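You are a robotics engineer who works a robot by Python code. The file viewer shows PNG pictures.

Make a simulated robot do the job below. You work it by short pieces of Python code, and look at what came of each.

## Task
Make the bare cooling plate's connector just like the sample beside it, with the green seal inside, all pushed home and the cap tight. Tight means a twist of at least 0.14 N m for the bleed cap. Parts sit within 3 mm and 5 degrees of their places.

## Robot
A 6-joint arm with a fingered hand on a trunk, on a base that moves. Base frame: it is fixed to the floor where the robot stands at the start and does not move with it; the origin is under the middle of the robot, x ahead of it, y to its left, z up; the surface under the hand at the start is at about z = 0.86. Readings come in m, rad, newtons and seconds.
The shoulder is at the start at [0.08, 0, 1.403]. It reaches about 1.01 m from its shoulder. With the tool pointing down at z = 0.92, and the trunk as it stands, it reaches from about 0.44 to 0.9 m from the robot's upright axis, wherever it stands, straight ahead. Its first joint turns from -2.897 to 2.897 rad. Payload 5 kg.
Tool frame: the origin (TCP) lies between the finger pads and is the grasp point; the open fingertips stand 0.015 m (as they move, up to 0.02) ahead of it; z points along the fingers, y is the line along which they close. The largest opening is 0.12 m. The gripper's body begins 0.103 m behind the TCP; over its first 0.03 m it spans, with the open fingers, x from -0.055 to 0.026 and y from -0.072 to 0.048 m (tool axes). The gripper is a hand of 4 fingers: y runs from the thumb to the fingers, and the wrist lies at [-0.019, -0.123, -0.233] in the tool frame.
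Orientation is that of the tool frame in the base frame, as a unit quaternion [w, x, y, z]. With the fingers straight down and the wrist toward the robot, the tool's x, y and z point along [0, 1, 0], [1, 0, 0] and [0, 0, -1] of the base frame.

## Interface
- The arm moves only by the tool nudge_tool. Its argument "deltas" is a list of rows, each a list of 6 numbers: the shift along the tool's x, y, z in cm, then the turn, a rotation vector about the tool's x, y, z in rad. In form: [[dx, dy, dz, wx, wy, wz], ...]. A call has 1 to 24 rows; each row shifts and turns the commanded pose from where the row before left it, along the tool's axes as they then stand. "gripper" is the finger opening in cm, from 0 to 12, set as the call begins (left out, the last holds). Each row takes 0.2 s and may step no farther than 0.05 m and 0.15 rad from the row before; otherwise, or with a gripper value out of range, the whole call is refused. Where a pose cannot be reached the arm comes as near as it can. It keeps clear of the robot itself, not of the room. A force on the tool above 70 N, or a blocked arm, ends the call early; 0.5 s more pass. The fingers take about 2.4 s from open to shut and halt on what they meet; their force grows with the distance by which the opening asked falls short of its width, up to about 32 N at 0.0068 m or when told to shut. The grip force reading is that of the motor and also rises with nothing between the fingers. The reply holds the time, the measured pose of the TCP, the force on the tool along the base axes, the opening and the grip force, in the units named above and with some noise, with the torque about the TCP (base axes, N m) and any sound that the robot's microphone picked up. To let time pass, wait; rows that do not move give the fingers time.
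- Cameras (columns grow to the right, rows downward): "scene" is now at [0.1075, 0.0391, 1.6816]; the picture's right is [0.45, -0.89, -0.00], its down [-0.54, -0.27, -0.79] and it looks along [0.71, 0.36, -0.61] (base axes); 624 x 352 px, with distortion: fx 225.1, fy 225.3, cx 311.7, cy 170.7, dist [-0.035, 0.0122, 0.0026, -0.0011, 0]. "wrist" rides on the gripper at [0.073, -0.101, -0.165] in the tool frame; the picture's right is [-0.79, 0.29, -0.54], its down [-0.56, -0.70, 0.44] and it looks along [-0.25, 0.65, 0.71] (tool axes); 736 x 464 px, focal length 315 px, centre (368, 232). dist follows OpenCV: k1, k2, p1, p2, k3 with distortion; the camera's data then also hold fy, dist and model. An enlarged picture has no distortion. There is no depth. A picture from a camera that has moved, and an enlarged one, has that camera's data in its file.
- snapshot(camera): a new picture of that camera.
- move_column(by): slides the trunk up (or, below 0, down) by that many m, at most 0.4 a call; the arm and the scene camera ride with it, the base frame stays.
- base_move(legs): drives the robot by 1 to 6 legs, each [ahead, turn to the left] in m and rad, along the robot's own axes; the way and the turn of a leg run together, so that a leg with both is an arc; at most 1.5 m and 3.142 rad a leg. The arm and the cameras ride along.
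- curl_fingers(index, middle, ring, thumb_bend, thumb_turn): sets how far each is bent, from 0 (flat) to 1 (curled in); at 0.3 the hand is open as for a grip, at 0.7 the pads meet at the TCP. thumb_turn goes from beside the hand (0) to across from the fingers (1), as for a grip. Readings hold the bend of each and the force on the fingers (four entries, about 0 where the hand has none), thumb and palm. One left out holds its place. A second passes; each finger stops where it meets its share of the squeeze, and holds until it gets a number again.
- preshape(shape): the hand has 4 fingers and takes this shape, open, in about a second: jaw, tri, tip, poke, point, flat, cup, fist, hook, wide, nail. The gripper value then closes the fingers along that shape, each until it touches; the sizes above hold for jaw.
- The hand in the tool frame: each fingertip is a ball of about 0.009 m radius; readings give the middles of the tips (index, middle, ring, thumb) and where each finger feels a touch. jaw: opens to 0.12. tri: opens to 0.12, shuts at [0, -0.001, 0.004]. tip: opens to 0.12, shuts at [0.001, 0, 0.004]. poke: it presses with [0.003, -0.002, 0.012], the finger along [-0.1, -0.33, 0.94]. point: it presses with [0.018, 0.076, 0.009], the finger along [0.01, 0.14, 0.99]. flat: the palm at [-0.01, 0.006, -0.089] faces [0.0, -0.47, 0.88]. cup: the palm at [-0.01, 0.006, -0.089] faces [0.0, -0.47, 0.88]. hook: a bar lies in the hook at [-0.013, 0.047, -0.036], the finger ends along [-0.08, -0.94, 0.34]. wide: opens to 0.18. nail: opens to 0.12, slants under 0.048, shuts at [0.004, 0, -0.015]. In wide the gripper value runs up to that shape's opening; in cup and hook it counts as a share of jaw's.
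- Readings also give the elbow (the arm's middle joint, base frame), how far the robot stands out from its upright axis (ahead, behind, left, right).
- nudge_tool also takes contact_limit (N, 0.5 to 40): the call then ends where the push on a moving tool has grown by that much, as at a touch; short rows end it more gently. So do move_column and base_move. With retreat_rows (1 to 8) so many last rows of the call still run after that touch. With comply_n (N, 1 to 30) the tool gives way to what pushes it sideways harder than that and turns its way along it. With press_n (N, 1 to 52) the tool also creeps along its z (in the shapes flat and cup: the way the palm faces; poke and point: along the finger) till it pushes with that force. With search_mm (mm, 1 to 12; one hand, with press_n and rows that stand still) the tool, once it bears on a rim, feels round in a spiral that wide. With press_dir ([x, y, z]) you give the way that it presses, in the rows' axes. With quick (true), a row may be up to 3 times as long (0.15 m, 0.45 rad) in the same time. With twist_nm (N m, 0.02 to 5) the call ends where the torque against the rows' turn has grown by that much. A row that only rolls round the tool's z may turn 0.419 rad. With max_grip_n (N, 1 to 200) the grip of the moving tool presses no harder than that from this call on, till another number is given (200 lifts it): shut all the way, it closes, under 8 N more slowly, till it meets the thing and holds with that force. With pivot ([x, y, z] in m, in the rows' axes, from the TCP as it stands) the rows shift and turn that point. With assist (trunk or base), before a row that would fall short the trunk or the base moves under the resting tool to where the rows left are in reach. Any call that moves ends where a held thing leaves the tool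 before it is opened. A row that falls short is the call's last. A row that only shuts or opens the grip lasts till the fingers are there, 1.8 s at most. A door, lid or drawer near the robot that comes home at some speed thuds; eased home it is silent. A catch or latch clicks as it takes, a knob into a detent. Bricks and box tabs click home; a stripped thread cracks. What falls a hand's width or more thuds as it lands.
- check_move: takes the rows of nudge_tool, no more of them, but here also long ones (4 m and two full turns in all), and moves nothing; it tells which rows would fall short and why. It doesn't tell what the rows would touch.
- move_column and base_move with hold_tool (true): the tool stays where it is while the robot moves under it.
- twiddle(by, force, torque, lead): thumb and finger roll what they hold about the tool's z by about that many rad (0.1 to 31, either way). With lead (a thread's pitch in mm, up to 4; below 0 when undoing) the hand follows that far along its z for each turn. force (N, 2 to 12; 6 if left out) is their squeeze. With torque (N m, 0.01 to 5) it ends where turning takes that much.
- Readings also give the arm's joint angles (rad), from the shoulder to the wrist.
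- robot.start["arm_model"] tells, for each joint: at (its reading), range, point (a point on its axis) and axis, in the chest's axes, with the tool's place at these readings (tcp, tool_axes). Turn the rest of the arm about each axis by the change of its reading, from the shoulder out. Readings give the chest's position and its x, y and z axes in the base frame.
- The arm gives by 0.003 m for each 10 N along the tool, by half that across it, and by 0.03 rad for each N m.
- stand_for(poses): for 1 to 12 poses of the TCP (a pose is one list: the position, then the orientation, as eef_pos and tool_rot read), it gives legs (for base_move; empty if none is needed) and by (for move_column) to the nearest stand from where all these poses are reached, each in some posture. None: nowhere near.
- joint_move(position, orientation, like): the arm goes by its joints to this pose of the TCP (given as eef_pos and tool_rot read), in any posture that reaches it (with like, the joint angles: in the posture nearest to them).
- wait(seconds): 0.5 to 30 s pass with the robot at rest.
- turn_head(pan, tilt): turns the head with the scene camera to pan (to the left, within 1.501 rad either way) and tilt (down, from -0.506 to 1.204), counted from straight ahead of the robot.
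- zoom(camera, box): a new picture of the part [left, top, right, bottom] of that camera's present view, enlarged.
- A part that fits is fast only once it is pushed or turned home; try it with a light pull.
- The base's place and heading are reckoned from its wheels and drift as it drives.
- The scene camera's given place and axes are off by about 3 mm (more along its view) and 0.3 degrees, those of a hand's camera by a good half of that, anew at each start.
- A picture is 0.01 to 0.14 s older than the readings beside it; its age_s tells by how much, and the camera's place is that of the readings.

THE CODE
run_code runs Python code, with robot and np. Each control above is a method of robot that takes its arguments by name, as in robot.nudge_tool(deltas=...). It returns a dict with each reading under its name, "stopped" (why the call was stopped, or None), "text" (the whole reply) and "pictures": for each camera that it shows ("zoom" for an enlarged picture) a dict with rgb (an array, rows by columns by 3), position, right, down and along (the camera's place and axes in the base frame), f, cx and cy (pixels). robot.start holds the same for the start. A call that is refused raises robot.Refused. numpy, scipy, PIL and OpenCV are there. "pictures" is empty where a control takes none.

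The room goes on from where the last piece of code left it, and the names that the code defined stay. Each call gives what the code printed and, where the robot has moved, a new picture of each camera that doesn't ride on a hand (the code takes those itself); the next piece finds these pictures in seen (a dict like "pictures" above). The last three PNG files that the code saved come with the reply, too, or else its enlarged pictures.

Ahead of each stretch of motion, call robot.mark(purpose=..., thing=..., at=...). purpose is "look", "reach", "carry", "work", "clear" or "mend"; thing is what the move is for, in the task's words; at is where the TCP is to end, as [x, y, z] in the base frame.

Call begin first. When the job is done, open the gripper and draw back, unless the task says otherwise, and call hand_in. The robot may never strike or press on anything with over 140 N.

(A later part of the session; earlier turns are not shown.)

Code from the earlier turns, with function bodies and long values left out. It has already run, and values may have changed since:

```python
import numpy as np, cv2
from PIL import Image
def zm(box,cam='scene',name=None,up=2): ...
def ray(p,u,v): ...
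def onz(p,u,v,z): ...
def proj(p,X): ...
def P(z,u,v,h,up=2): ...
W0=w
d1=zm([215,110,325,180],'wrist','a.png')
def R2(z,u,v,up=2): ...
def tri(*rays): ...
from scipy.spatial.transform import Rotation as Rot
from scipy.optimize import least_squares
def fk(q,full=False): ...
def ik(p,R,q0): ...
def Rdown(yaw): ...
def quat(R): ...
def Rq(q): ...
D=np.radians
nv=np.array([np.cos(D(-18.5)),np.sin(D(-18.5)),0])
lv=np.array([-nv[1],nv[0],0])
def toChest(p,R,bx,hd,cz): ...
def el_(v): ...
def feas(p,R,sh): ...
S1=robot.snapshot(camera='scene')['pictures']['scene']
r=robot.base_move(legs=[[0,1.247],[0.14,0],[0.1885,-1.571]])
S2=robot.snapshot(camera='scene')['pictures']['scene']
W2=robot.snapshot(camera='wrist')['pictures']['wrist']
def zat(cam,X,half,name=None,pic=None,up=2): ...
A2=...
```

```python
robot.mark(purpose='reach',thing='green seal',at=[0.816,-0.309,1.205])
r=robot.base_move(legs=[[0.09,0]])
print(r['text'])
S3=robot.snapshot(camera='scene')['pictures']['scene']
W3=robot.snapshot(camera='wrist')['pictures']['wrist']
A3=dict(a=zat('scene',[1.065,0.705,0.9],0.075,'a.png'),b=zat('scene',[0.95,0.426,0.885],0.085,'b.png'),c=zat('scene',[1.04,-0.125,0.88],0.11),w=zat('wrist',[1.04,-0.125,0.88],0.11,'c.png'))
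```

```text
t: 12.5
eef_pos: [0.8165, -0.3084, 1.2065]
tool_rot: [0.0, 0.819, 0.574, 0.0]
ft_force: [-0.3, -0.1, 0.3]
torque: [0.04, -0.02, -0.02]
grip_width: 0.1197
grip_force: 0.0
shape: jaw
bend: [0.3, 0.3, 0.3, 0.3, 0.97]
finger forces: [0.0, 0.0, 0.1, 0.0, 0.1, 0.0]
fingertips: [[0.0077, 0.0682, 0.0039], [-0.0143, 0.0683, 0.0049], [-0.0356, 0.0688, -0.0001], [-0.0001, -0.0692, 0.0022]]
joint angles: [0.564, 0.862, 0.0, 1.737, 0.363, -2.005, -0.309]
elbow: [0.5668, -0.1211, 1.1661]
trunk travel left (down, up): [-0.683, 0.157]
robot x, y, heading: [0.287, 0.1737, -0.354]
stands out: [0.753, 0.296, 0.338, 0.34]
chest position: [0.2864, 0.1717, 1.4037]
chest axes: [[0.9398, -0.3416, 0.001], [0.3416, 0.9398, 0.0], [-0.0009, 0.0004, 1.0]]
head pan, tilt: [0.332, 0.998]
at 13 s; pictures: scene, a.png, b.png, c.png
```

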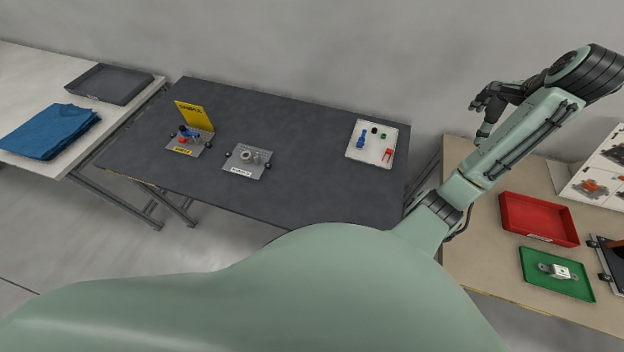

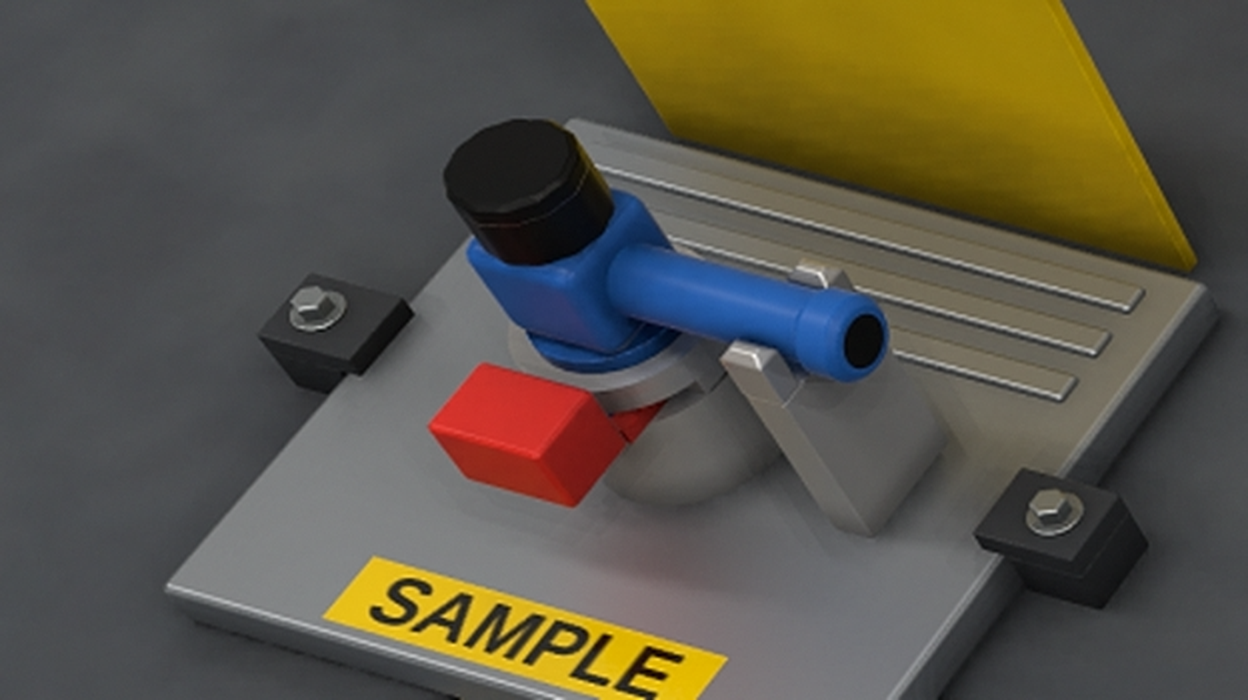

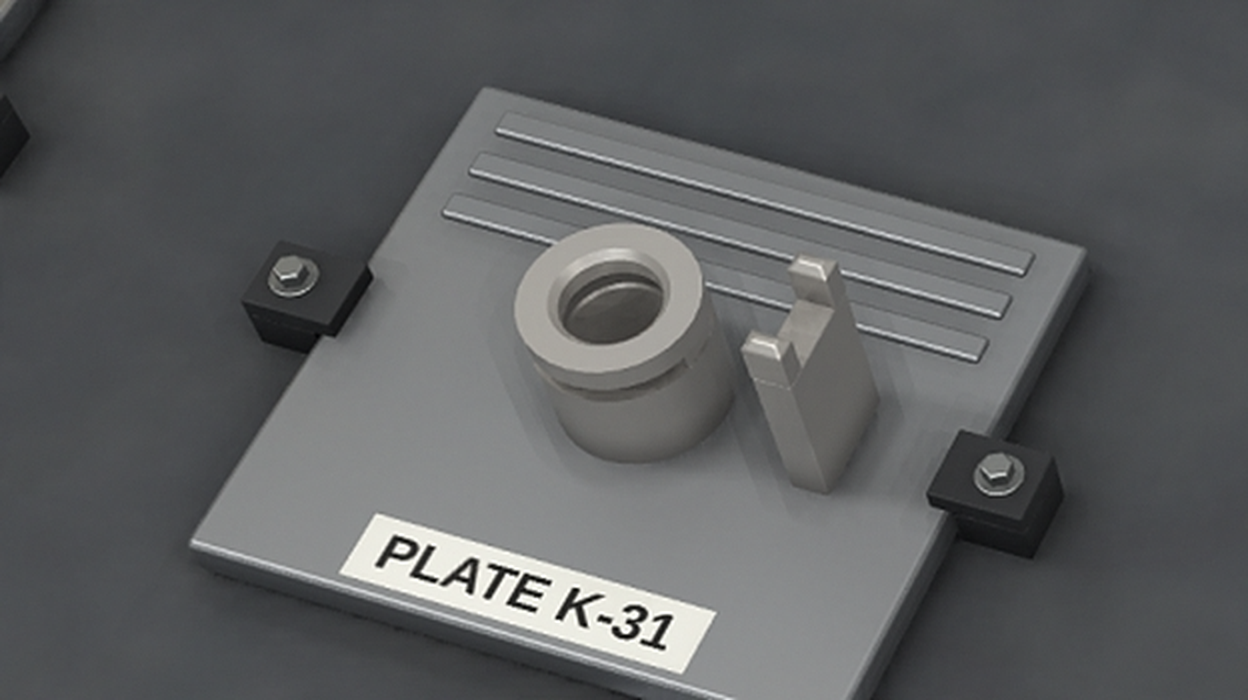

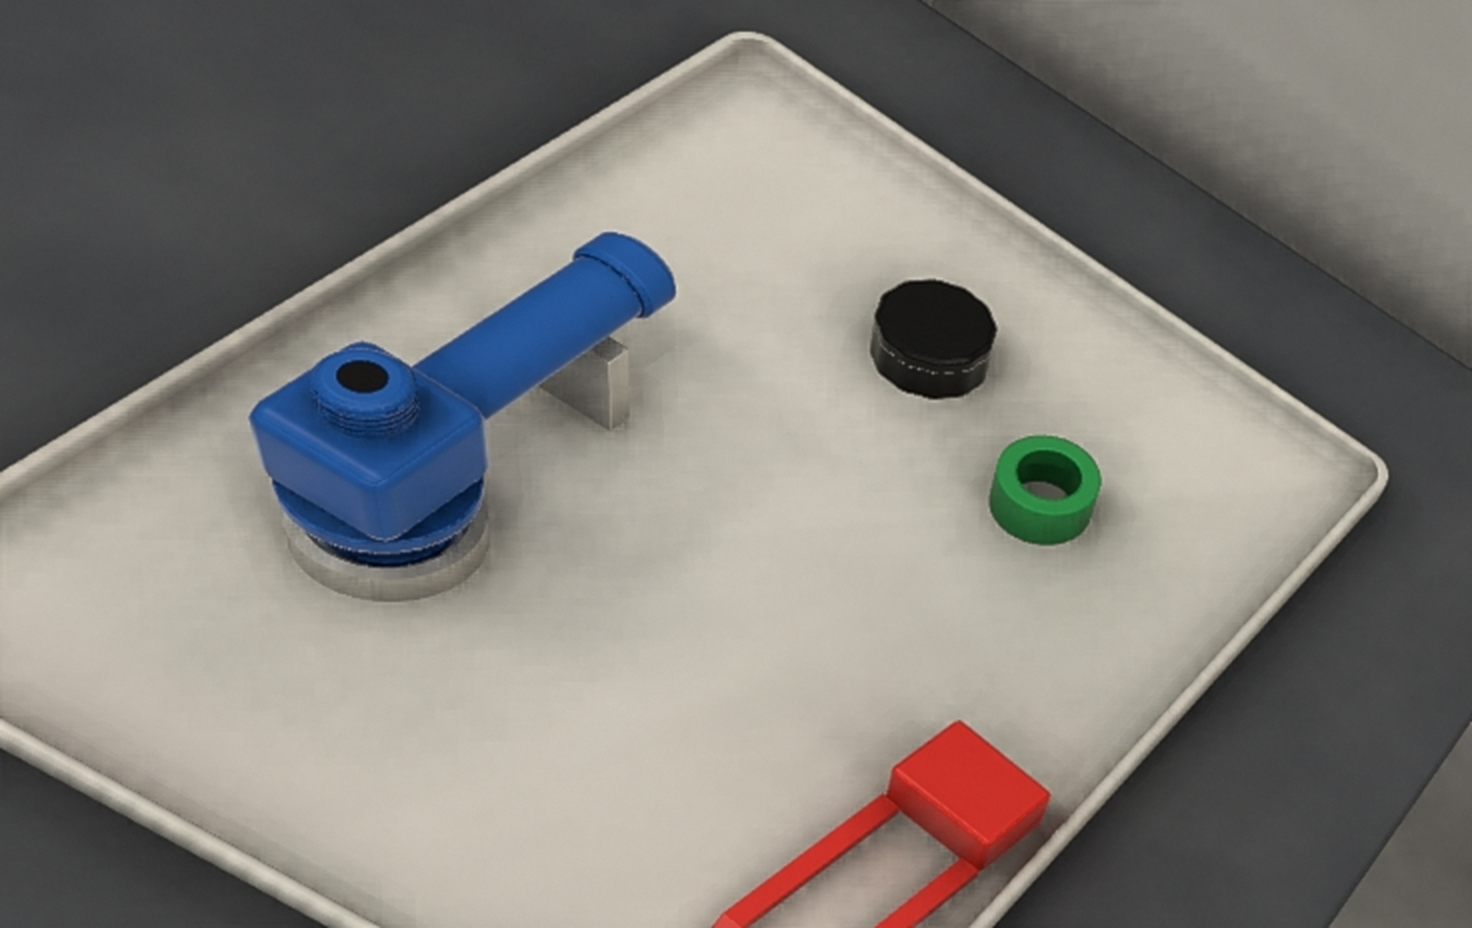

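```python
from scipy.ndimage import map_coordinates, gaussian_filter
def circ(c,r,a0=0,a1=360,n=48,R=None):
    t=np.radians(np.linspace(a0,a1,n,endpoint=(a1-a0)<360))
    P_=np.stack([r*np.cos(t),r*np.sin(t),0*t],1)
    if R is not None: P_=P_@R.T
    return np.array(c)+P_
def seg(p,q,n=12,m=0.1):
    t=np.linspace(m,1-m,n)[:,None];return np.array(p)*(1-t)+np.array(q)*t
def draw(pic,curves,name,up=2,crop=None,dots=None):
    im=cv2.resize(pic['rgb'],None,fx=up,fy=up,interpolation=cv2.INTER_CUBIC).copy()
    for cu in curves:
        uv=(proj(pic,cu)+0.5)*up-0.5
        for u,v in uv:
            if abs(u)<1e4 and abs(v)<1e4: cv2.circle(im,(int(u*16),int(v*16)),20,(255,255,0),-1,cv2.LINE_AA,4)
    if dots is not None:
        for u,v in (np.array(dots)+0.5)*up-0.5: cv2.circle(im,(int(u*16),int(v*16)),16,(255,0,255),-1,cv2.LINE_AA,4)
    if crop: im=im[crop[1]:crop[3],crop[0]:crop[2]]
    Image.fromarray(im).save(name)
def snap(pic,cu,s=4,pol=0,sig=0.8):
    key='_g%.1f'%sig
    if key not in pic: pic[key]=gaussian_filter(pic['rgb'].astype(float),(sig,sig,0))
    g=pic[key];uv=proj(pic,cu);tg=np.gradient(uv,axis=0);nr=np.stack([tg[:,1],-tg[:,0]],1);nr/=np.linalg.norm(nr,axis=1)[:,None]
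    ts=np.arange(-s-0.5,s+0.51,0.25)
    Q=uv[:,None,:]+ts[None,:,None]*nr[:,None,:]
    I=np.stack([map_coordinates(g[...,k],[Q[...,1],Q[...,0]],order=1,mode='nearest') for k in range(3)],-1)
    G=I[:,4:]-I[:,:-4];tt=ts[2:-2]
    M=np.linalg.norm(G,axis=2) if pol==0 else np.maximum(pol*G.sum(2)/1.73,0)
    k=M.argmax(1);off=np.zeros(len(k));w=M.max(1)
    for i,kk in enumerate(k):
        lo,hi=max(kk-4,0),min(kk+5,len(tt));m=np.maximum(M[i,lo:hi]-0.6*w[i],0)
        off[i]=(m*tt[lo:hi]).sum()/max(m.sum(),1e-9)
    H,Wd=g.shape[:2]
    ok=(k>0)&(k<len(tt)-1)&(w>3)&(uv[:,0]>3)&(uv[:,0]<Wd-4)&(uv[:,1]>3)&(uv[:,1]<H-4)
    return uv+off[:,None]*nr,nr,ok
def efit(model,x0,searches=(6,3,2),prior=None,verbose=True):
    # model(x)-> list of (pic,curve[,pol])
    x=np.array(x0,float)
    for s in searches:
        sn=[snap(m[0],m[1],s,m[2] if len(m)>2 else 0) for m in model(x)]
        def f(x):
            res=[(((proj(m[0],m[1])-e)*nr).sum(1))[ok] for m,(e,nr,ok) in zip(model(x),sn)]
            if prior is not None: res.append(prior(x))
            return np.concatenate(res)
        so=least_squares(f,x,loss='soft_l1',f_scale=0.4,x_scale='jac');x=so.x
    if verbose: print('n',len(so.fun),'med',np.median(np.abs(so.fun)).round(3),'rms',np.sqrt((so.fun**2).mean()).round(3))
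    return x
B=A3['b']
pc=[P(B,*uv,0.87) for uv in [(190,545),(486,87),(1089,248)]]
for i in range(2): d=pc[i+1]-pc[i]; print(pc[i],np.linalg.norm(d),np.degrees(np.arctan2(d[1],d[0])))
for h in (0.905,0.908,0.911): print(h,P(B,609,298,h))
c0=P(B,609,298,0.908)
az=np.degrees(np.arctan2(*(B['position']-c0)[[1,0]]));print(az)
def msock(x):
    cx,cy,h,ro,rc,rb,ch=x
    return [(B,circ([cx,cy,h],ro)),(B,circ([cx,cy,h],rc,az-70,az+70,20)),(B,circ([cx,cy,0.87],ro,az-60,az+60,20)),(B,circ([cx,cy,h-ch],rb,az+120,az+240,20))]
x=efit(msock,[c0[0],c0[1],0.908,0.022,0.014,0.012,0.002],(4,2,2));print(x)
draw(B,[m[1] for m in msock(x)],'a.png',up=4,crop=(900,380,1900,1050))
```

```text
[0.9053 0.5284 0.87  ] 0.15029384223187262 -18.860370004291276
[1.0475 0.4798 0.87  ] 0.17069636786989328 -109.03962571749406
0.905 [0.9515 0.4256 0.905 ]
0.908 [0.9492 0.4245 0.908 ]
0.911 [0.947  0.4235 0.911 ]
-154.98485274554122
n 106 med 0.092 rms 0.34
[0.9493 0.4245 0.9087 0.0222 0.014  0.0126 0.002 ]
at 13 s; pictures: a.png
```

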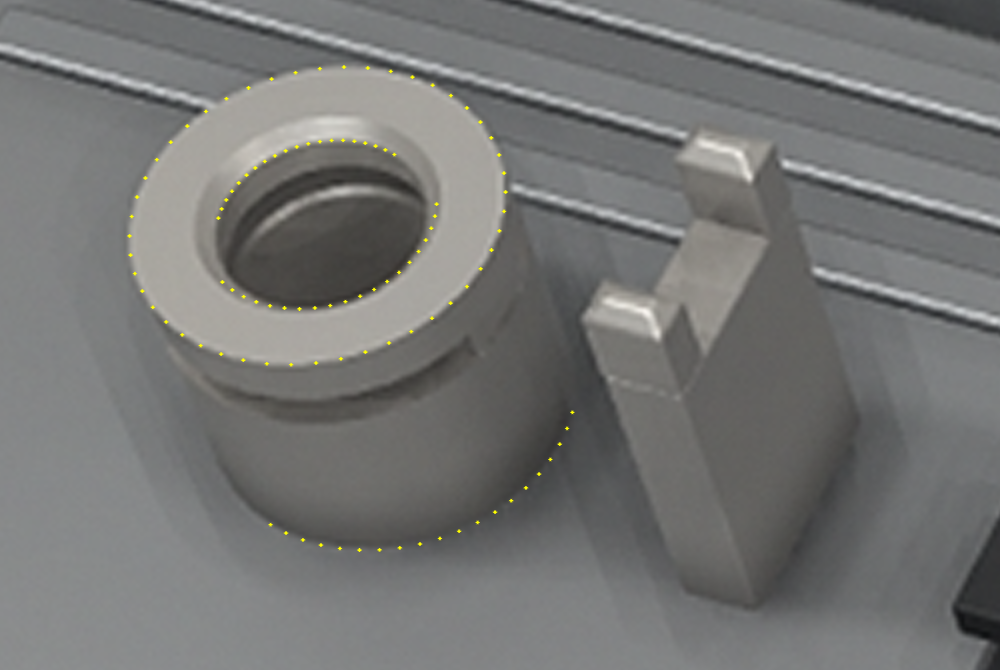

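```python
def azim(pic,c): return np.degrees(np.arctan2(*(pic['position']-np.array(c))[[1,0]]))
Cw=A3['w'];Cs=A3['c']
print(tri(R2(Cw,1048,474),R2(Cw,1048,474)) if 0 else '')
zs=zat('scene',[1.08,-0.185,0.872],0.04);zw=zat('wrist',[1.08,-0.18,0.872],0.045)
def cmask(pic,col):
    r,g,b=[pic['rgb'][...,k].astype(int) for k in range(3)]
    m={'g':(g>r+25)&(g>b+15),'r':(r>g+50)&(r>b+50),'b':(b>r+35)&(b>g+15),'k':(r<45)&(g<45)&(b<45)}[col]
    return m
def blob(pic,col,near=None):
    n,lab,st,cen=cv2.connectedComponentsWithStats(cmask(pic,col).astype(np.uint8))
    i=1+np.argmax(st[1:,4]);return cen[i],st[i]
for pic,nm in ((zs,'a.png'),(zw,'b.png')):
    cen,st=blob(pic,'g');c0=onz(pic,*cen,0.871);az=azim(pic,c0)
    def ms(x):
        cx,cy,h,ro,ri=x
        return [(pic,circ([cx,cy,0.863+h],ro,az+95,az+265,24)),(pic,circ([cx,cy,0.863+h],ri)),(pic,circ([cx,cy,0.863],ro,az-80,az+80,24))]
    x=efit(ms,[c0[0],c0[1],0.016,0.0115,0.007],(8,4,2));print(x)
    draw(pic,[m[1] for m in ms(x)],nm)
```

```text
n 96 med 0.105 rms 0.19
[ 1.0742 -0.1836  0.016   0.0121  0.0075]
n 96 med 0.096 rms 0.147
[ 1.064  -0.1865  0.0158  0.012   0.0075]
at 13 s; pictures: a.png, b.png
```

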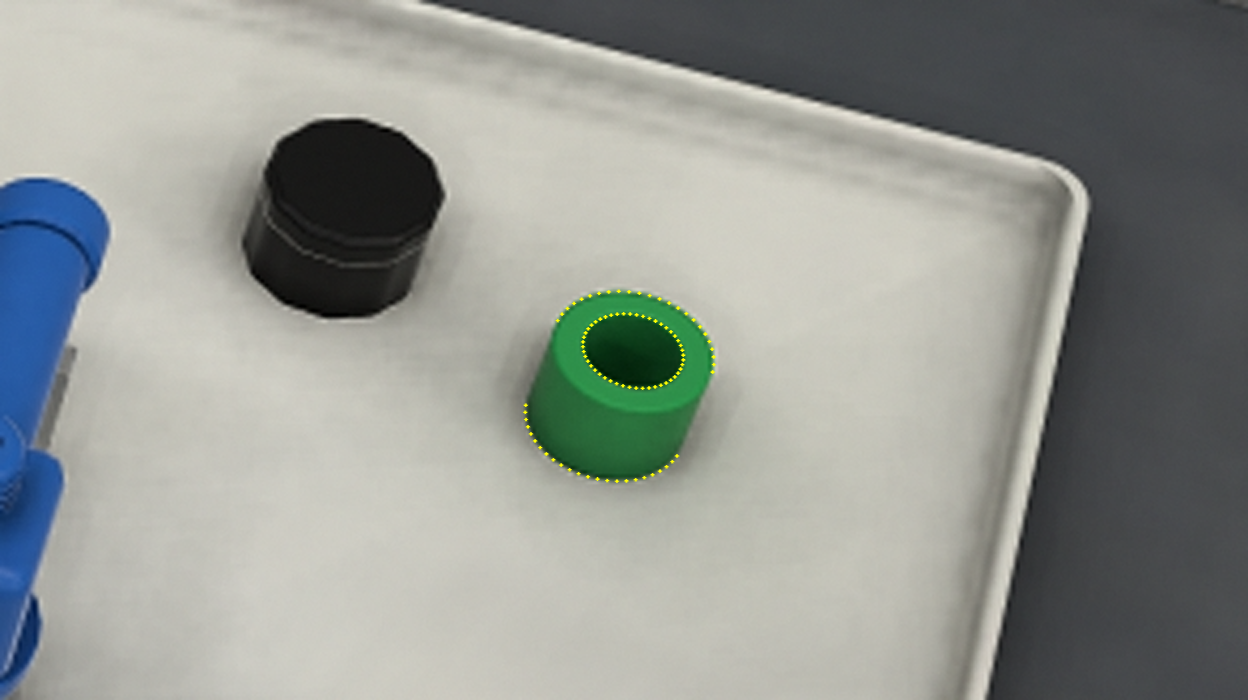

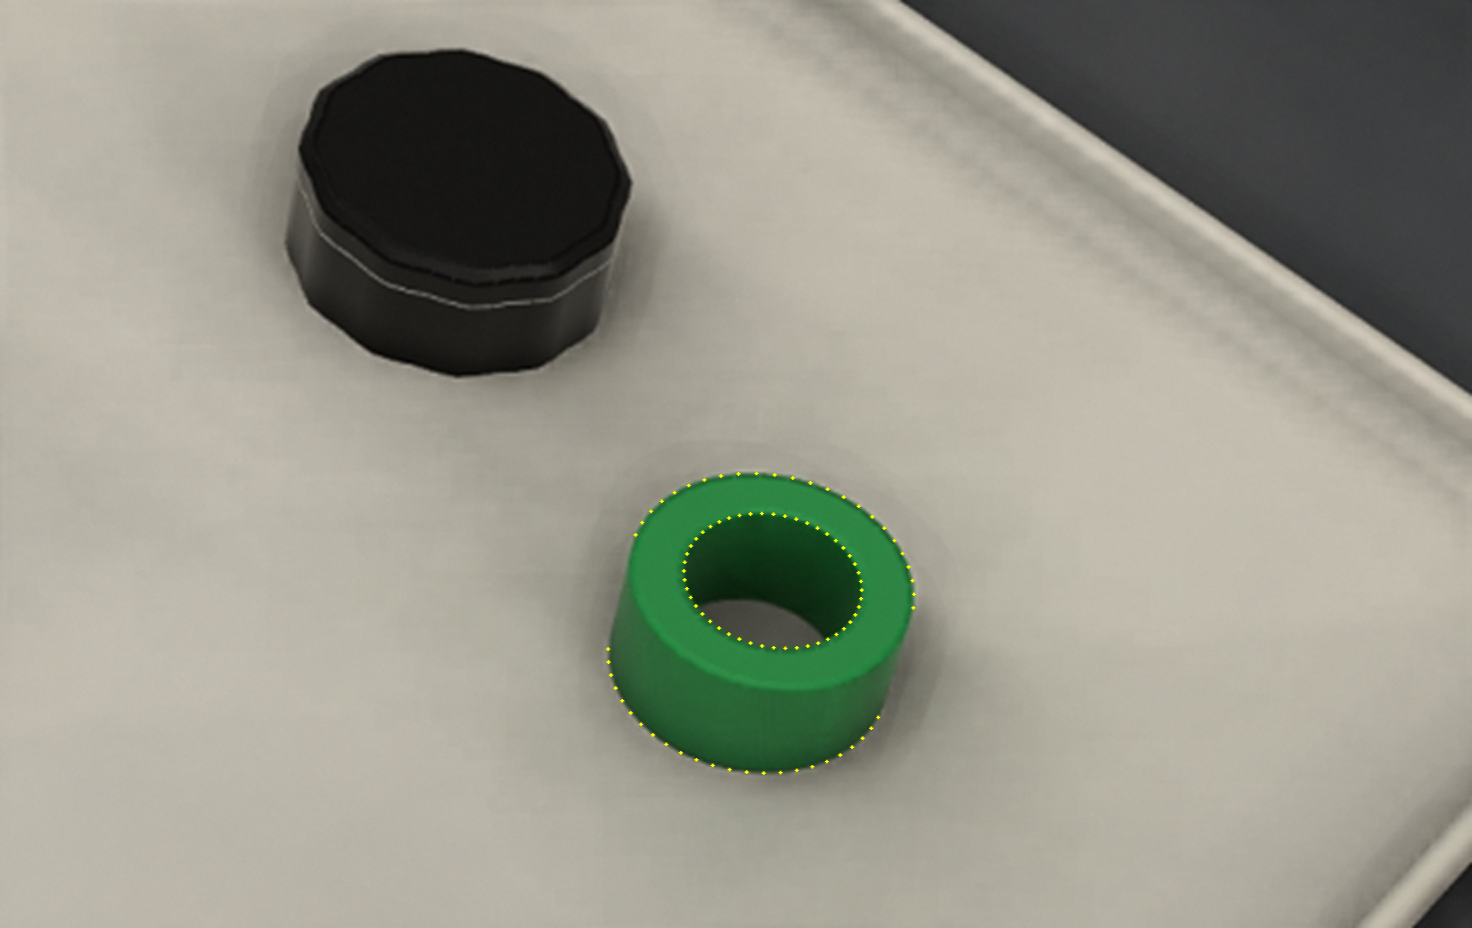

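```python
sh=np.array([0.3615,0.1444,0])
poses={'seal':([1.069,-0.185,0.879],-25),'sealhi':([1.069,-0.185,0.97],-25),'sock':([0.945,0.424,0.922],10),'sockhi':([0.945,0.424,0.99],10),
'elb':([1.012,-0.066,0.90],70),'elbhi':([1.012,-0.066,0.96],70),'elbin':([0.945,0.424,0.93],-19),'elbinhi':([0.945,0.424,0.99],-19),
'clip':([0.978,-0.194,0.877],-119),'cliphi':([0.978,-0.194,0.92],-119),'clipin':([0.865,0.452,0.91],71),'clipinhi':([0.865,0.452,0.96],71),'clipin2':([0.912,0.436,0.91],71),'cap':([1.103,-0.148,0.877],-25),'capon':([0.945,0.424,0.96],20),'caponhi':([0.945,0.424,1.0],20)}
for k,(p,y) in poses.items():
    print(k.ljust(9),end=' ')
    for cz in (1.27,1.29,1.31,1.33,1.35):
        f=feas(p,Rdown(D(y)),sh+[0,0,cz]);print('| %.3f %.2f %.3f'%(f['d'],f['bend'],f['elz']),end=' ')
    print()
for i in range(4):
    r=robot.snapshot(camera='wrist');p=r['pictures']['wrist'];print(p['position'],p['along'],r.get('eef_pos'),r.get('tool_rot'))
print(r['text'])
```

```text
seal      | 0.677 1.30 1.025 | 0.681 1.25 1.040 | 0.687 1.20 1.056 | 0.693 1.15 1.073 | 0.700 1.10 1.091 
sealhi    | 0.661 1.48 1.056 | 0.664 1.44 1.068 | 0.666 1.41 1.080 | 0.670 1.36 1.094 | 0.674 1.32 1.108 
sock      | 0.536 1.71 0.948 | 0.541 1.66 0.961 | 0.546 1.62 0.974 | 0.552 1.57 0.988 | 0.559 1.52 1.003 
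sockhi    | 0.526 1.86 0.977 | 0.528 1.81 0.988 | 0.531 1.77 0.999 | 0.534 1.73 1.011 | 0.539 1.68 1.023 
elb       | 0.723 1.83 1.095 | 0.727 1.79 1.112 | 0.731 1.75 1.131 | 0.736 1.70 1.152 | 0.742 1.64 1.176 
elbhi     | 0.714 1.93 1.112 | 0.716 1.90 1.125 | 0.719 1.87 1.139 | 0.723 1.83 1.155 | 0.727 1.79 1.172 
elbin     | 0.561 1.83 0.965 | 0.565 1.79 0.977 | 0.570 1.75 0.991 | 0.575 1.71 1.004 | 0.582 1.67 1.019 
elbinhi   | 0.553 1.94 0.991 | 0.555 1.91 1.002 | 0.557 1.87 1.013 | 0.561 1.83 1.025 | 0.565 1.79 1.037 
clip      | 0.713 1.87 1.068 | 0.718 1.83 1.085 | 0.723 1.78 1.104 | 0.729 1.74 1.124 | 0.736 1.68 1.147 
cliphi    | 0.705 1.94 1.079 | 0.709 1.91 1.093 | 0.713 1.87 1.109 | 0.717 1.83 1.126 | 0.723 1.79 1.144 
clipin    | 0.532 1.83 0.940 | 0.537 1.79 0.953 | 0.543 1.75 0.967 | 0.549 1.71 0.982 | 0.556 1.66 0.997 
clipinhi  | 0.522 1.94 0.960 | 0.525 1.90 0.971 | 0.529 1.86 0.983 | 0.534 1.81 0.996 | 0.540 1.77 1.010 
clipin2   | 0.570 1.79 0.960 | 0.574 1.75 0.973 | 0.580 1.71 0.987 | 0.586 1.67 1.002 | 0.593 1.63 1.017 
cap       | 0.692 1.24 1.040 | 0.697 1.20 1.056 | 0.702 1.15 1.073 | 0.708 1.09 1.091 | 0.715 1.04 1.110 
capon     | 0.529 1.78 0.963 | 0.532 1.73 0.974 | 0.536 1.69 0.987 | 0.541 1.64 0.999 | 0.546 1.59 1.013 
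caponhi   | 0.524 1.86 0.982 | 0.526 1.82 0.992 | 0.529 1.78 1.003 | 0.532 1.73 1.014 | 0.536 1.69 1.027 
[ 0.7449 -0.2053  1.3705] [ 0.5284 -0.4596 -0.7138] None None
[ 0.7449 -0.2053  1.3705] [ 0.5284 -0.4596 -0.7138] None None
[ 0.7449 -0.2053  1.3705] [ 0.5284 -0.4596 -0.7138] None None
[ 0.7449 -0.2053  1.3705] [ 0.5284 -0.4596 -0.7138] None None
taken
at 13 s; pictures: none, as the robot has not moved
```

```python
for p in (W0,d1,W2,A2['w'],W3,A3['w'],zw): print(p['position'],p['right'],p['along'],p['age_s'])
for p in (S3,A3['a'],A3['b'],A3['c'],zs): print(p['position'],p['right'],p['along'],p['age_s'])
r=robot.check_move(deltas=[[0,0,0,0,0,0]]);print(r['text'])
```

```text
[ 0.559  -0.1984  1.3724] [ 0.2873 -0.7898  0.5419] [ 0.6528 -0.2526 -0.7142] 0.037
[ 0.559  -0.1984  1.3724] [ 0.2873 -0.7898  0.5419] [ 0.6528 -0.2526 -0.7142] 0.037
[ 0.6605 -0.1743  1.3714] [ 0.0034 -0.8409  0.5413] [ 0.5273 -0.4583 -0.7154] 0.051
[ 0.6605 -0.1743  1.3714] [ 0.0034 -0.8409  0.5413] [ 0.5273 -0.4583 -0.7154] 0.051
[ 0.7449 -0.2053  1.3705] [-0.0001 -0.8408  0.5413] [ 0.5284 -0.4596 -0.7138] 0.027
[ 0.7449 -0.2053  1.3705] [-0.0001 -0.8408  0.5413] [ 0.5284 -0.4596 -0.7138] 0.027
[ 0.7449 -0.2053  1.3705] [-0.0001 -0.8408  0.5413] [ 0.5284 -0.4596 -0.7138] 0.027
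[0.3838 0.1607 1.6543] [-0.0175 -0.9998  0.0004] [ 0.5421 -0.0098 -0.8403] 0.039
[0.3838 0.1607 1.6543] [-0.0175 -0.9998  0.0004] [ 0.5421 -0.0098 -0.8403] 0.039
[0.3838 0.1607 1.6543] [-0.0175 -0.9998  0.0004] [ 0.5421 -0.0098 -0.8403] 0.039
[0.3838 0.1607 1.6543] [-0.0175 -0.9998  0.0004] [ 0.5421 -0.0098 -0.8403] 0.039
[0.3838 0.1607 1.6543] [-0.0175 -0.9998  0.0004] [ 0.5421 -0.0098 -0.8403] 0.039
every row is in reach
fingertips at the last pose, as now bent (base frame): [[0.883, -0.325, 1.202], [0.877, -0.346, 1.201], [0.869, -0.366, 1.206], [0.752, -0.285, 1.204]]
at 13 s; pictures: scene
```

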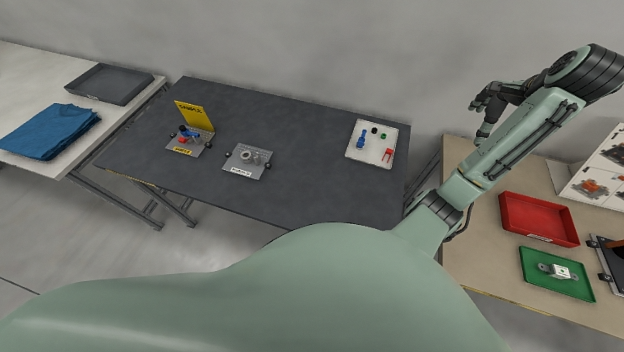

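```python
from scipy.interpolate import PchipInterpolator
ST={}
LOG=[]
def upd(r,show=True):
    ST['p']=np.array(r['eef_pos']);ST['R']=Rq(r['tool_rot']);ST['r']=r;LOG.append({k:v for k,v in r.items() if k!='pictures'})
    if show:
        R=ST['R'];extra=[l for l in r['text'].split('\n') if not any(l.startswith(k) for k in ('t:','eef_pos','tool_rot','ft_force','torque','grip_','shape','bend','finger forces','fingertips','joint angles','elbow','trunk','robot x','stands','chest','head'))]
        print('t',r['t'],'p',r['eef_pos'],'yaw %.2f'%np.degrees(np.arctan2(R[1,1],R[0,1])),'z',R[:,2].round(3),'F',r['ft_force'],'T',r['torque'],'w',r['grip_width'],'gf',r['grip_force'],'ff',r['finger forces'],'stop',r['stopped'],extra)
    return r
def rows_from(ps,Rs):
    out=[]
    for i in range(1,len(ps)):
        out.append([float(v) for v in np.r_[100*Rs[i-1].T@(ps[i]-ps[i-1]),Rot.from_matrix(Rs[i-1].T@Rs[i]).as_rotvec()]])
    return out
def yaw_of(R): return np.degrees(np.arctan2(R[1,1],R[0,1]))
def path(wps,step=0.035,rstep=0.125,n=None,p0=None,R0=None,ease=0.35):
    # wps: list of (pos, yaw_deg[, tilt rotvec in base]); yaw is not wrapped
    p0=ST['p'] if p0 is None else p0;R0=ST['R'] if R0 is None else R0
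    y0=yaw_of(R0);y0+=360*round((wps[0][1]-y0)/360)
    t0=Rot.from_matrix(R0@Rdown(D(y0)).T).as_rotvec()
    V=np.array([np.r_[p0,D(y0),t0]]+[np.r_[w[0],D(w[1]),(w[2] if len(w)>2 else np.zeros(3))] for w in wps])
    dV=np.diff(V,axis=0);L=np.maximum(np.linalg.norm(dV[:,:3],axis=1)/step,np.linalg.norm(dV[:,3:],axis=1)/rstep)+1e-6
    s=np.r_[0,np.cumsum(L)];f=PchipInterpolator(s,V)
    ss=np.linspace(0,s[-1],400);Vs=f(ss);dd=np.diff(Vs,axis=0)
    al=np.r_[0,np.cumsum(np.maximum(np.linalg.norm(dd[:,:3],axis=1)/step,np.linalg.norm(dd[:,3:],axis=1)/rstep)+1e-9)]
    N=n or int(min(24,max(1,np.ceil(al[-1]*1.15))))
    while True:
        u=np.linspace(0,1,N+1);u=u-ease*np.sin(2*np.pi*u)/(2*np.pi)
        Q=f(np.interp(u*al[-1],al,ss))
        ps=Q[:,:3];Rs=[Rot.from_rotvec(q[4:]).as_matrix()@Rdown(q[3]) for q in Q]
        rows=rows_from(ps,Rs);A=np.array(rows)
        if np.linalg.norm(A[:,:3],axis=1).max()<4.9 and np.linalg.norm(A[:,3:],axis=1).max()<0.147: return rows
        if N<24: N+=1
        elif ease>0.01: ease-=0.05
        else: raise Exception('too long')
def go(wps,gripper=None,check=True,step=0.035,rstep=0.125,n=None,tail=0,**kw):
    rows=path(wps,step,rstep,n)+[[0]*6]*tail
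    if check:
        ck=robot.check_move(deltas=rows)['text']
        if not ck.startswith('every row is in reach'): print(ck);raise Exception('not reachable')
    if gripper is not None: kw['gripper']=gripper
    return upd(robot.nudge_tool(deltas=rows,**kw))
robot.mark(purpose='reach',thing='green seal',at=[1.069,-0.185,0.88])
r=upd(robot.preshape(shape='tip'));print(r['fingertips'],r['bend'])
r=upd(robot.move_column(by=-0.083));print(r['chest position'],r['chest axes'])
W4=robot.snapshot(camera='wrist')['pictures']['wrist'];print(W4['position'],W4['along'])
Image.fromarray(W4['rgb']).resize((1472,928),Image.LANCZOS).save('w.png')
```

```text
t 13.4 p [0.8168, -0.3095, 1.2054] yaw -19.95 z [ 0.  0. -1.] F [-0.6, -0.6, 0.2] T [0.0, 0.01, 0.03] w 0.1129 gf 0.0 ff [0.1, 0.0, 0.0, 0.0, 0.0, 0.0] stop None []
[[-0.0002, 0.0682, 0.0031], [-0.0121, -0.0038, -0.0491], [-0.0338, -0.0077, -0.0634], [0.0002, -0.0704, 0.0024]] [0.31, 0.9, 0.94, 0.3, 0.97]
t 15.1 p [0.8159, -0.3078, 1.1225] yaw -19.95 z [ 0.  0. -1.] F [-0.9, -1.1, -0.4] T [0.02, -0.02, -0.02] w 0.1129 gf 0.0 ff [0.1, 0.0, 0.0, 0.0, 0.1, 0.0] stop None []
[0.2867, 0.1715, 1.3197] [[0.9398, -0.3417, 0.0002], [0.3417, 0.9398, 0.0], [-0.0002, 0.0, 1.0]]
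[ 0.7458 -0.2053  1.2875] [ 0.5266 -0.4609 -0.7143]
at 15 s; pictures: scene, w.png
```

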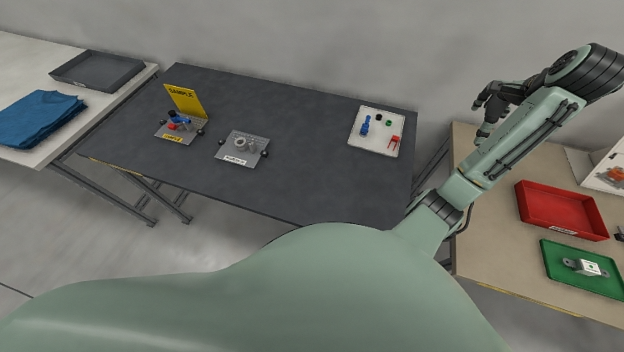

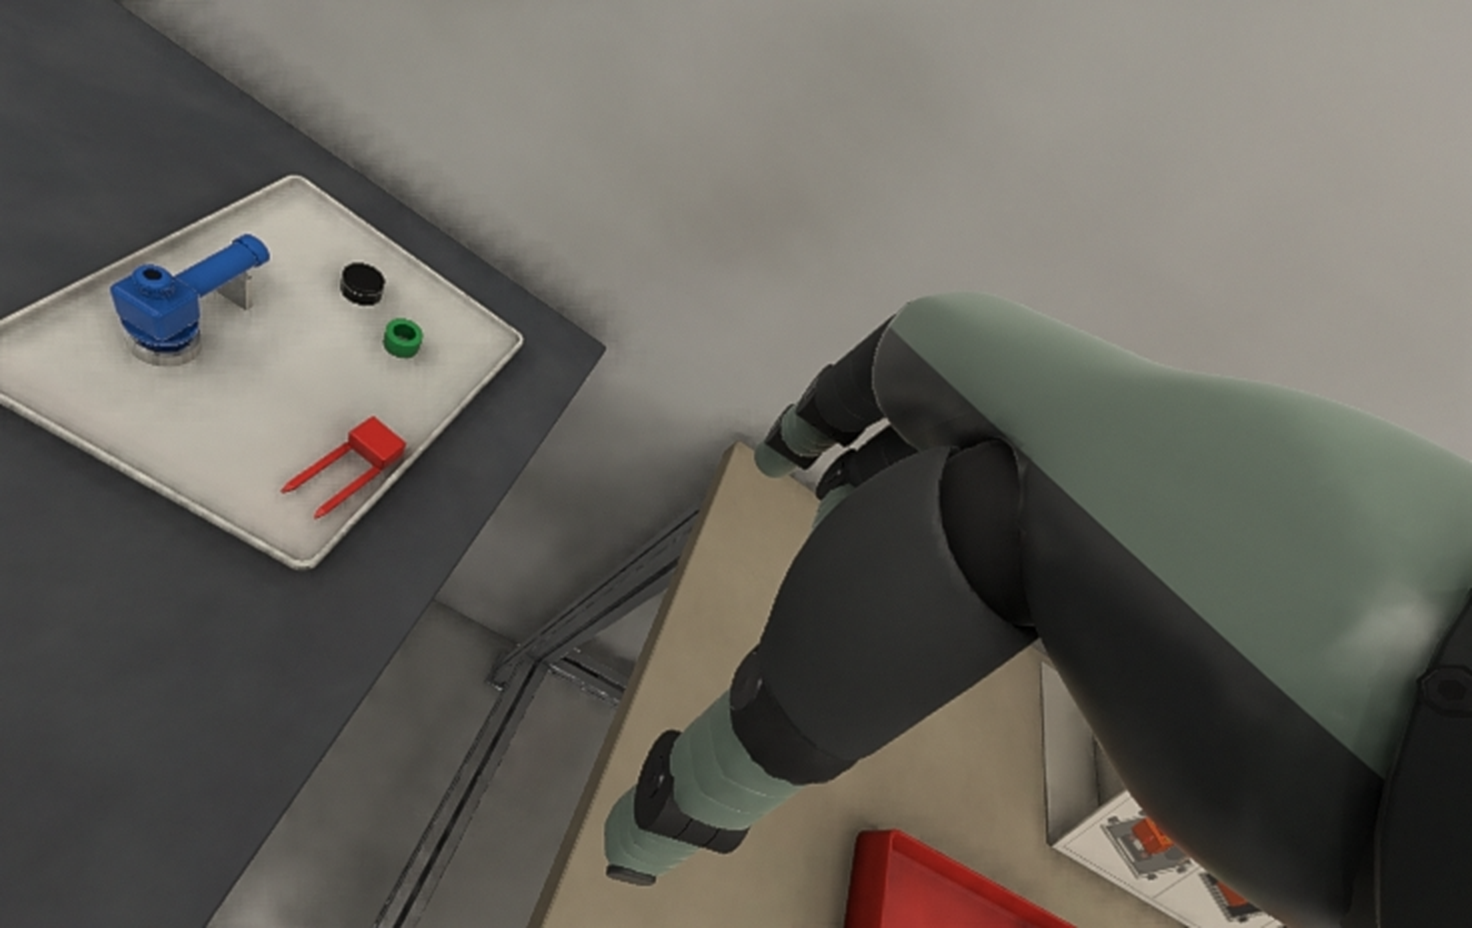

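```python
for i in range(3):
    r=robot.wait(seconds=0.5);p=robot.snapshot(camera='wrist')['pictures']['wrist']
    print(r['eef_pos'],r['tool_rot'],r['joint angles'],r['chest position'],p['position'],p['along'],p['right'])
upd(r)
OBJ={'seal':([1.069,-0.185,0.872],0.03),'cap':([1.103,-0.148,0.872],0.03),'elb':([1.02,-0.069,0.895],0.05),'clip':([0.96,-0.184,0.868],0.05),'sock':([0.947,0.42,0.895],0.05)}
VIEWS=[]
def collect(tag,cams=('wrist','scene'),objs=None):
    out={}
    for cam in cams:
        p=robot.snapshot(camera=cam)['pictures'][cam];H,Wd=p['rgb'].shape[:2]
        out[cam]=p
        for k,(X,h) in OBJ.items():
            if objs and k not in objs: continue
            if (np.array(X)-p['position'])@p['along']<0.05: continue
            u,v=proj(p,X)[0]
            if 15<u<Wd-15 and 15<v<H-15:
                z=zat(cam,X,h,pic=p);z.update(cam=cam,tag=tag,obj=k);VIEWS.append(z);out[cam,k]=z
    return out
def sheet(pics,name,cols=3,scale=1.0):
    ims=[Image.fromarray(p['rgb'] if isinstance(p,dict) else p) for p in pics];w=int(max(i.width for i in ims)*scale);h=int(max(i.height for i in ims)*scale)
    S=Image.new('RGB',(w*cols,h*((len(ims)+cols-1)//cols)))
    for k,i in enumerate(ims): S.paste(i.resize((int(i.width*scale),int(i.height*scale)),Image.LANCZOS),(w*(k%cols),h*(k//cols)))
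    S.save(name)
V4=collect('v4');print(V4.keys())
sheet([v for k,v in V4.items() if isinstance(k,tuple)],'a.png',3,0.8)
```

```text
[0.8171, -0.309, 1.123] [0.0, 0.819, 0.574, 0.0] [0.564, 0.864, 0.0, 1.737, 0.363, -2.005, -0.309] [0.2869, 0.1713, 1.3197] [ 0.746  -0.2056  1.2871] [ 0.5266 -0.4609 -0.7143] [ 0.0018 -0.8396  0.5431]
[0.8171, -0.3091, 1.123] [0.0, 0.819, 0.574, 0.0] [0.564, 0.864, 0.0, 1.737, 0.363, -2.005, -0.309] [0.2869, 0.1713, 1.3197] [ 0.746  -0.2056  1.2871] [ 0.5266 -0.4609 -0.7143] [ 0.0018 -0.8396  0.5431]
[0.8171, -0.3091, 1.123] [0.0, 0.819, 0.574, 0.0] [0.564, 0.864, 0.0, 1.737, 0.363, -2.005, -0.309] [0.2869, 0.1713, 1.3197] [ 0.746  -0.2056  1.2871] [ 0.5266 -0.4609 -0.7143] [ 0.0018 -0.8396  0.5431]
t 19.0 p [0.8171, -0.3091, 1.123] yaw -19.95 z [ 0.  0. -1.] F [0.3, 0.4, 0.6] T [-0.04, 0.0, 0.03] w 0.1129 gf 0.2 ff [0.0, 0.0, 0.0, 0.0, 0.0, 0.1] stop None ['mean force: [0.0, -0.17, -0.2]']
dict_keys(['wrist', ('wrist', 'seal'), ('wrist', 'cap'), ('wrist', 'elb'), ('wrist', 'clip'), 'scene', ('scene', 'seal'), ('scene', 'cap'), ('scene', 'elb'), ('scene', 'clip'), ('scene', 'sock')])
at 20 s; pictures: scene, a.png
```

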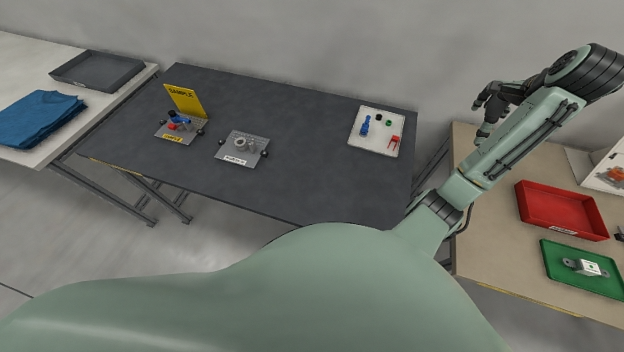

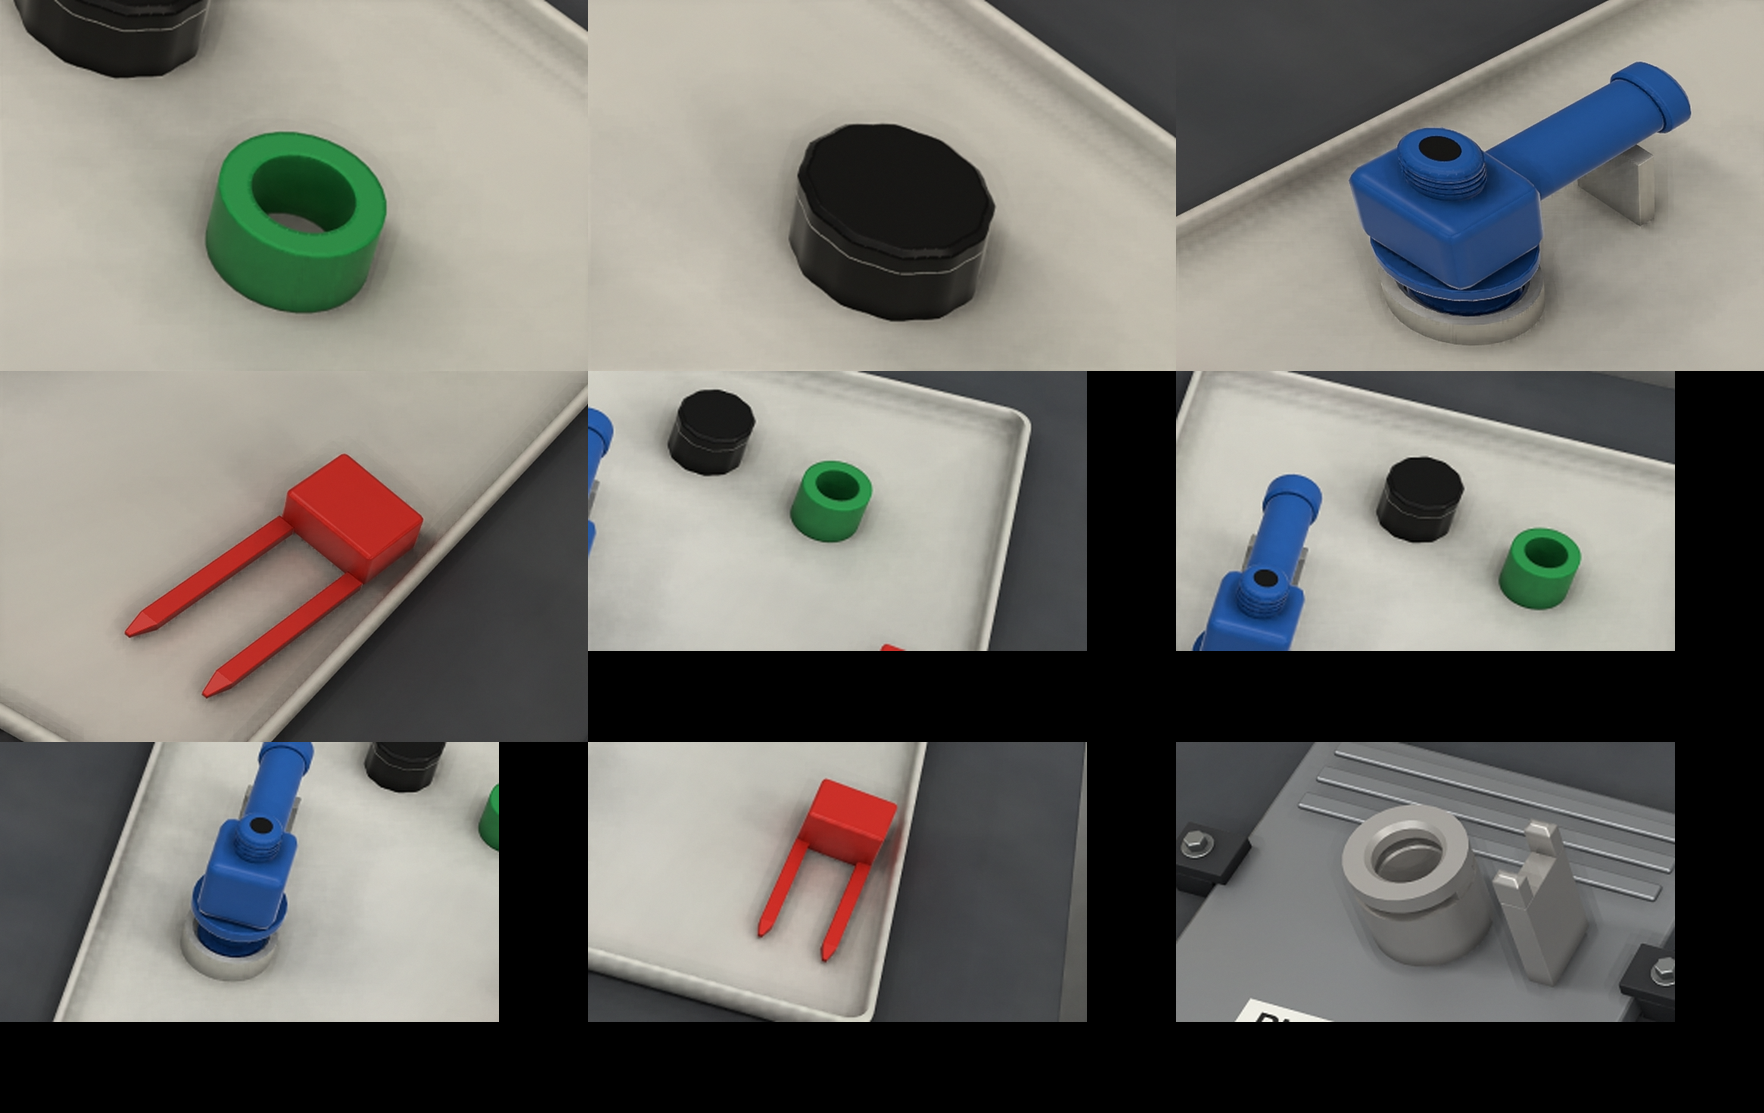

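```python
CMD={'p':np.array([0.8167,-0.3085,1.1228]),'R':Rdown(D(-19.95))}
def apply_rows(rows):
    p,R=CMD['p'].copy(),CMD['R'].copy()
    for w in rows:
        p=p+R@np.array(w[:3])/100;R=R@Rot.from_rotvec(w[3:]).as_matrix()
    CMD['p'],CMD['R']=p,R
def resync(): CMD['p'],CMD['R']=ST['p'].copy(),ST['R'].copy()
def go(wps,gripper=None,check=True,step=0.035,rstep=0.125,n=None,tail=0,**kw):
    rows=path(wps,step,rstep,n,CMD['p'],CMD['R'])+[[0]*6]*tail
    if check:
        ck=robot.check_move(deltas=rows)['text']
        if not ck.startswith('every row is in reach'): print(ck);raise Exception('not reachable')
    if gripper is not None: kw['gripper']=gripper
    r=upd(robot.nudge_tool(deltas=rows,**kw))
    if r['stopped'] or 'press_n' in kw or 'comply_n' in kw: resync()
    else: apply_rows(rows)
    print('cmd',CMD['p'],'meas-cmd mm',(1000*(ST['p']-CMD['p'])).round(1))
    return r
robot.mark(purpose='reach',thing='green seal',at=[1.045,-0.19,0.96])
r=go([([1.045,-0.19,0.96],-25)],gripper=4.8)
print(r['fingertips'],r['joint angles'],r['chest position'])
V5=collect('v5');print(V5.keys())
sheet([v for k,v in V5.items() if isinstance(k,tuple) and k[0]=='wrist']+[V5['wrist']],'a.png',3,0.8)
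print(V5['wrist']['position'],ST['R'].T@(V5['wrist']['position']-ST['p']))
```

```text
t 22.6 p [1.0466, -0.1915, 0.9602] yaw -24.75 z [ 0.  0. -1.] F [-0.7, -0.1, 0.5] T [0.0, 0.01, -0.02] w 0.0464 gf 0.0 ff [0.0, 0.0, 0.1, 0.0, 0.0, 0.0] stop None ["joints allow a turn about the tool's z of: [1.396, -1.047]"]
cmd [ 1.045 -0.19   0.96 ] meas-cmd mm [ 1.6 -1.5  0.2]
[[0.0002, 0.0322, 0.0059], [-0.0109, -0.0037, -0.0545], [-0.0333, -0.0083, -0.0645], [-0.0002, -0.0337, 0.0043]] [0.143, 0.81, 0.0, 1.253, 0.037, -1.419, -0.052] [0.2882, 0.171, 1.3198]
dict_keys(['wrist', ('wrist', 'seal'), ('wrist', 'cap'), ('wrist', 'elb'), 'scene', ('scene', 'seal'), ('scene', 'cap'), ('scene', 'elb'), ('scene', 'clip'), ('scene', 'sock')])
[ 0.9846 -0.083   1.125 ] [ 0.0726 -0.1017 -0.1648]
at 23 s; pictures: scene, a.png
```

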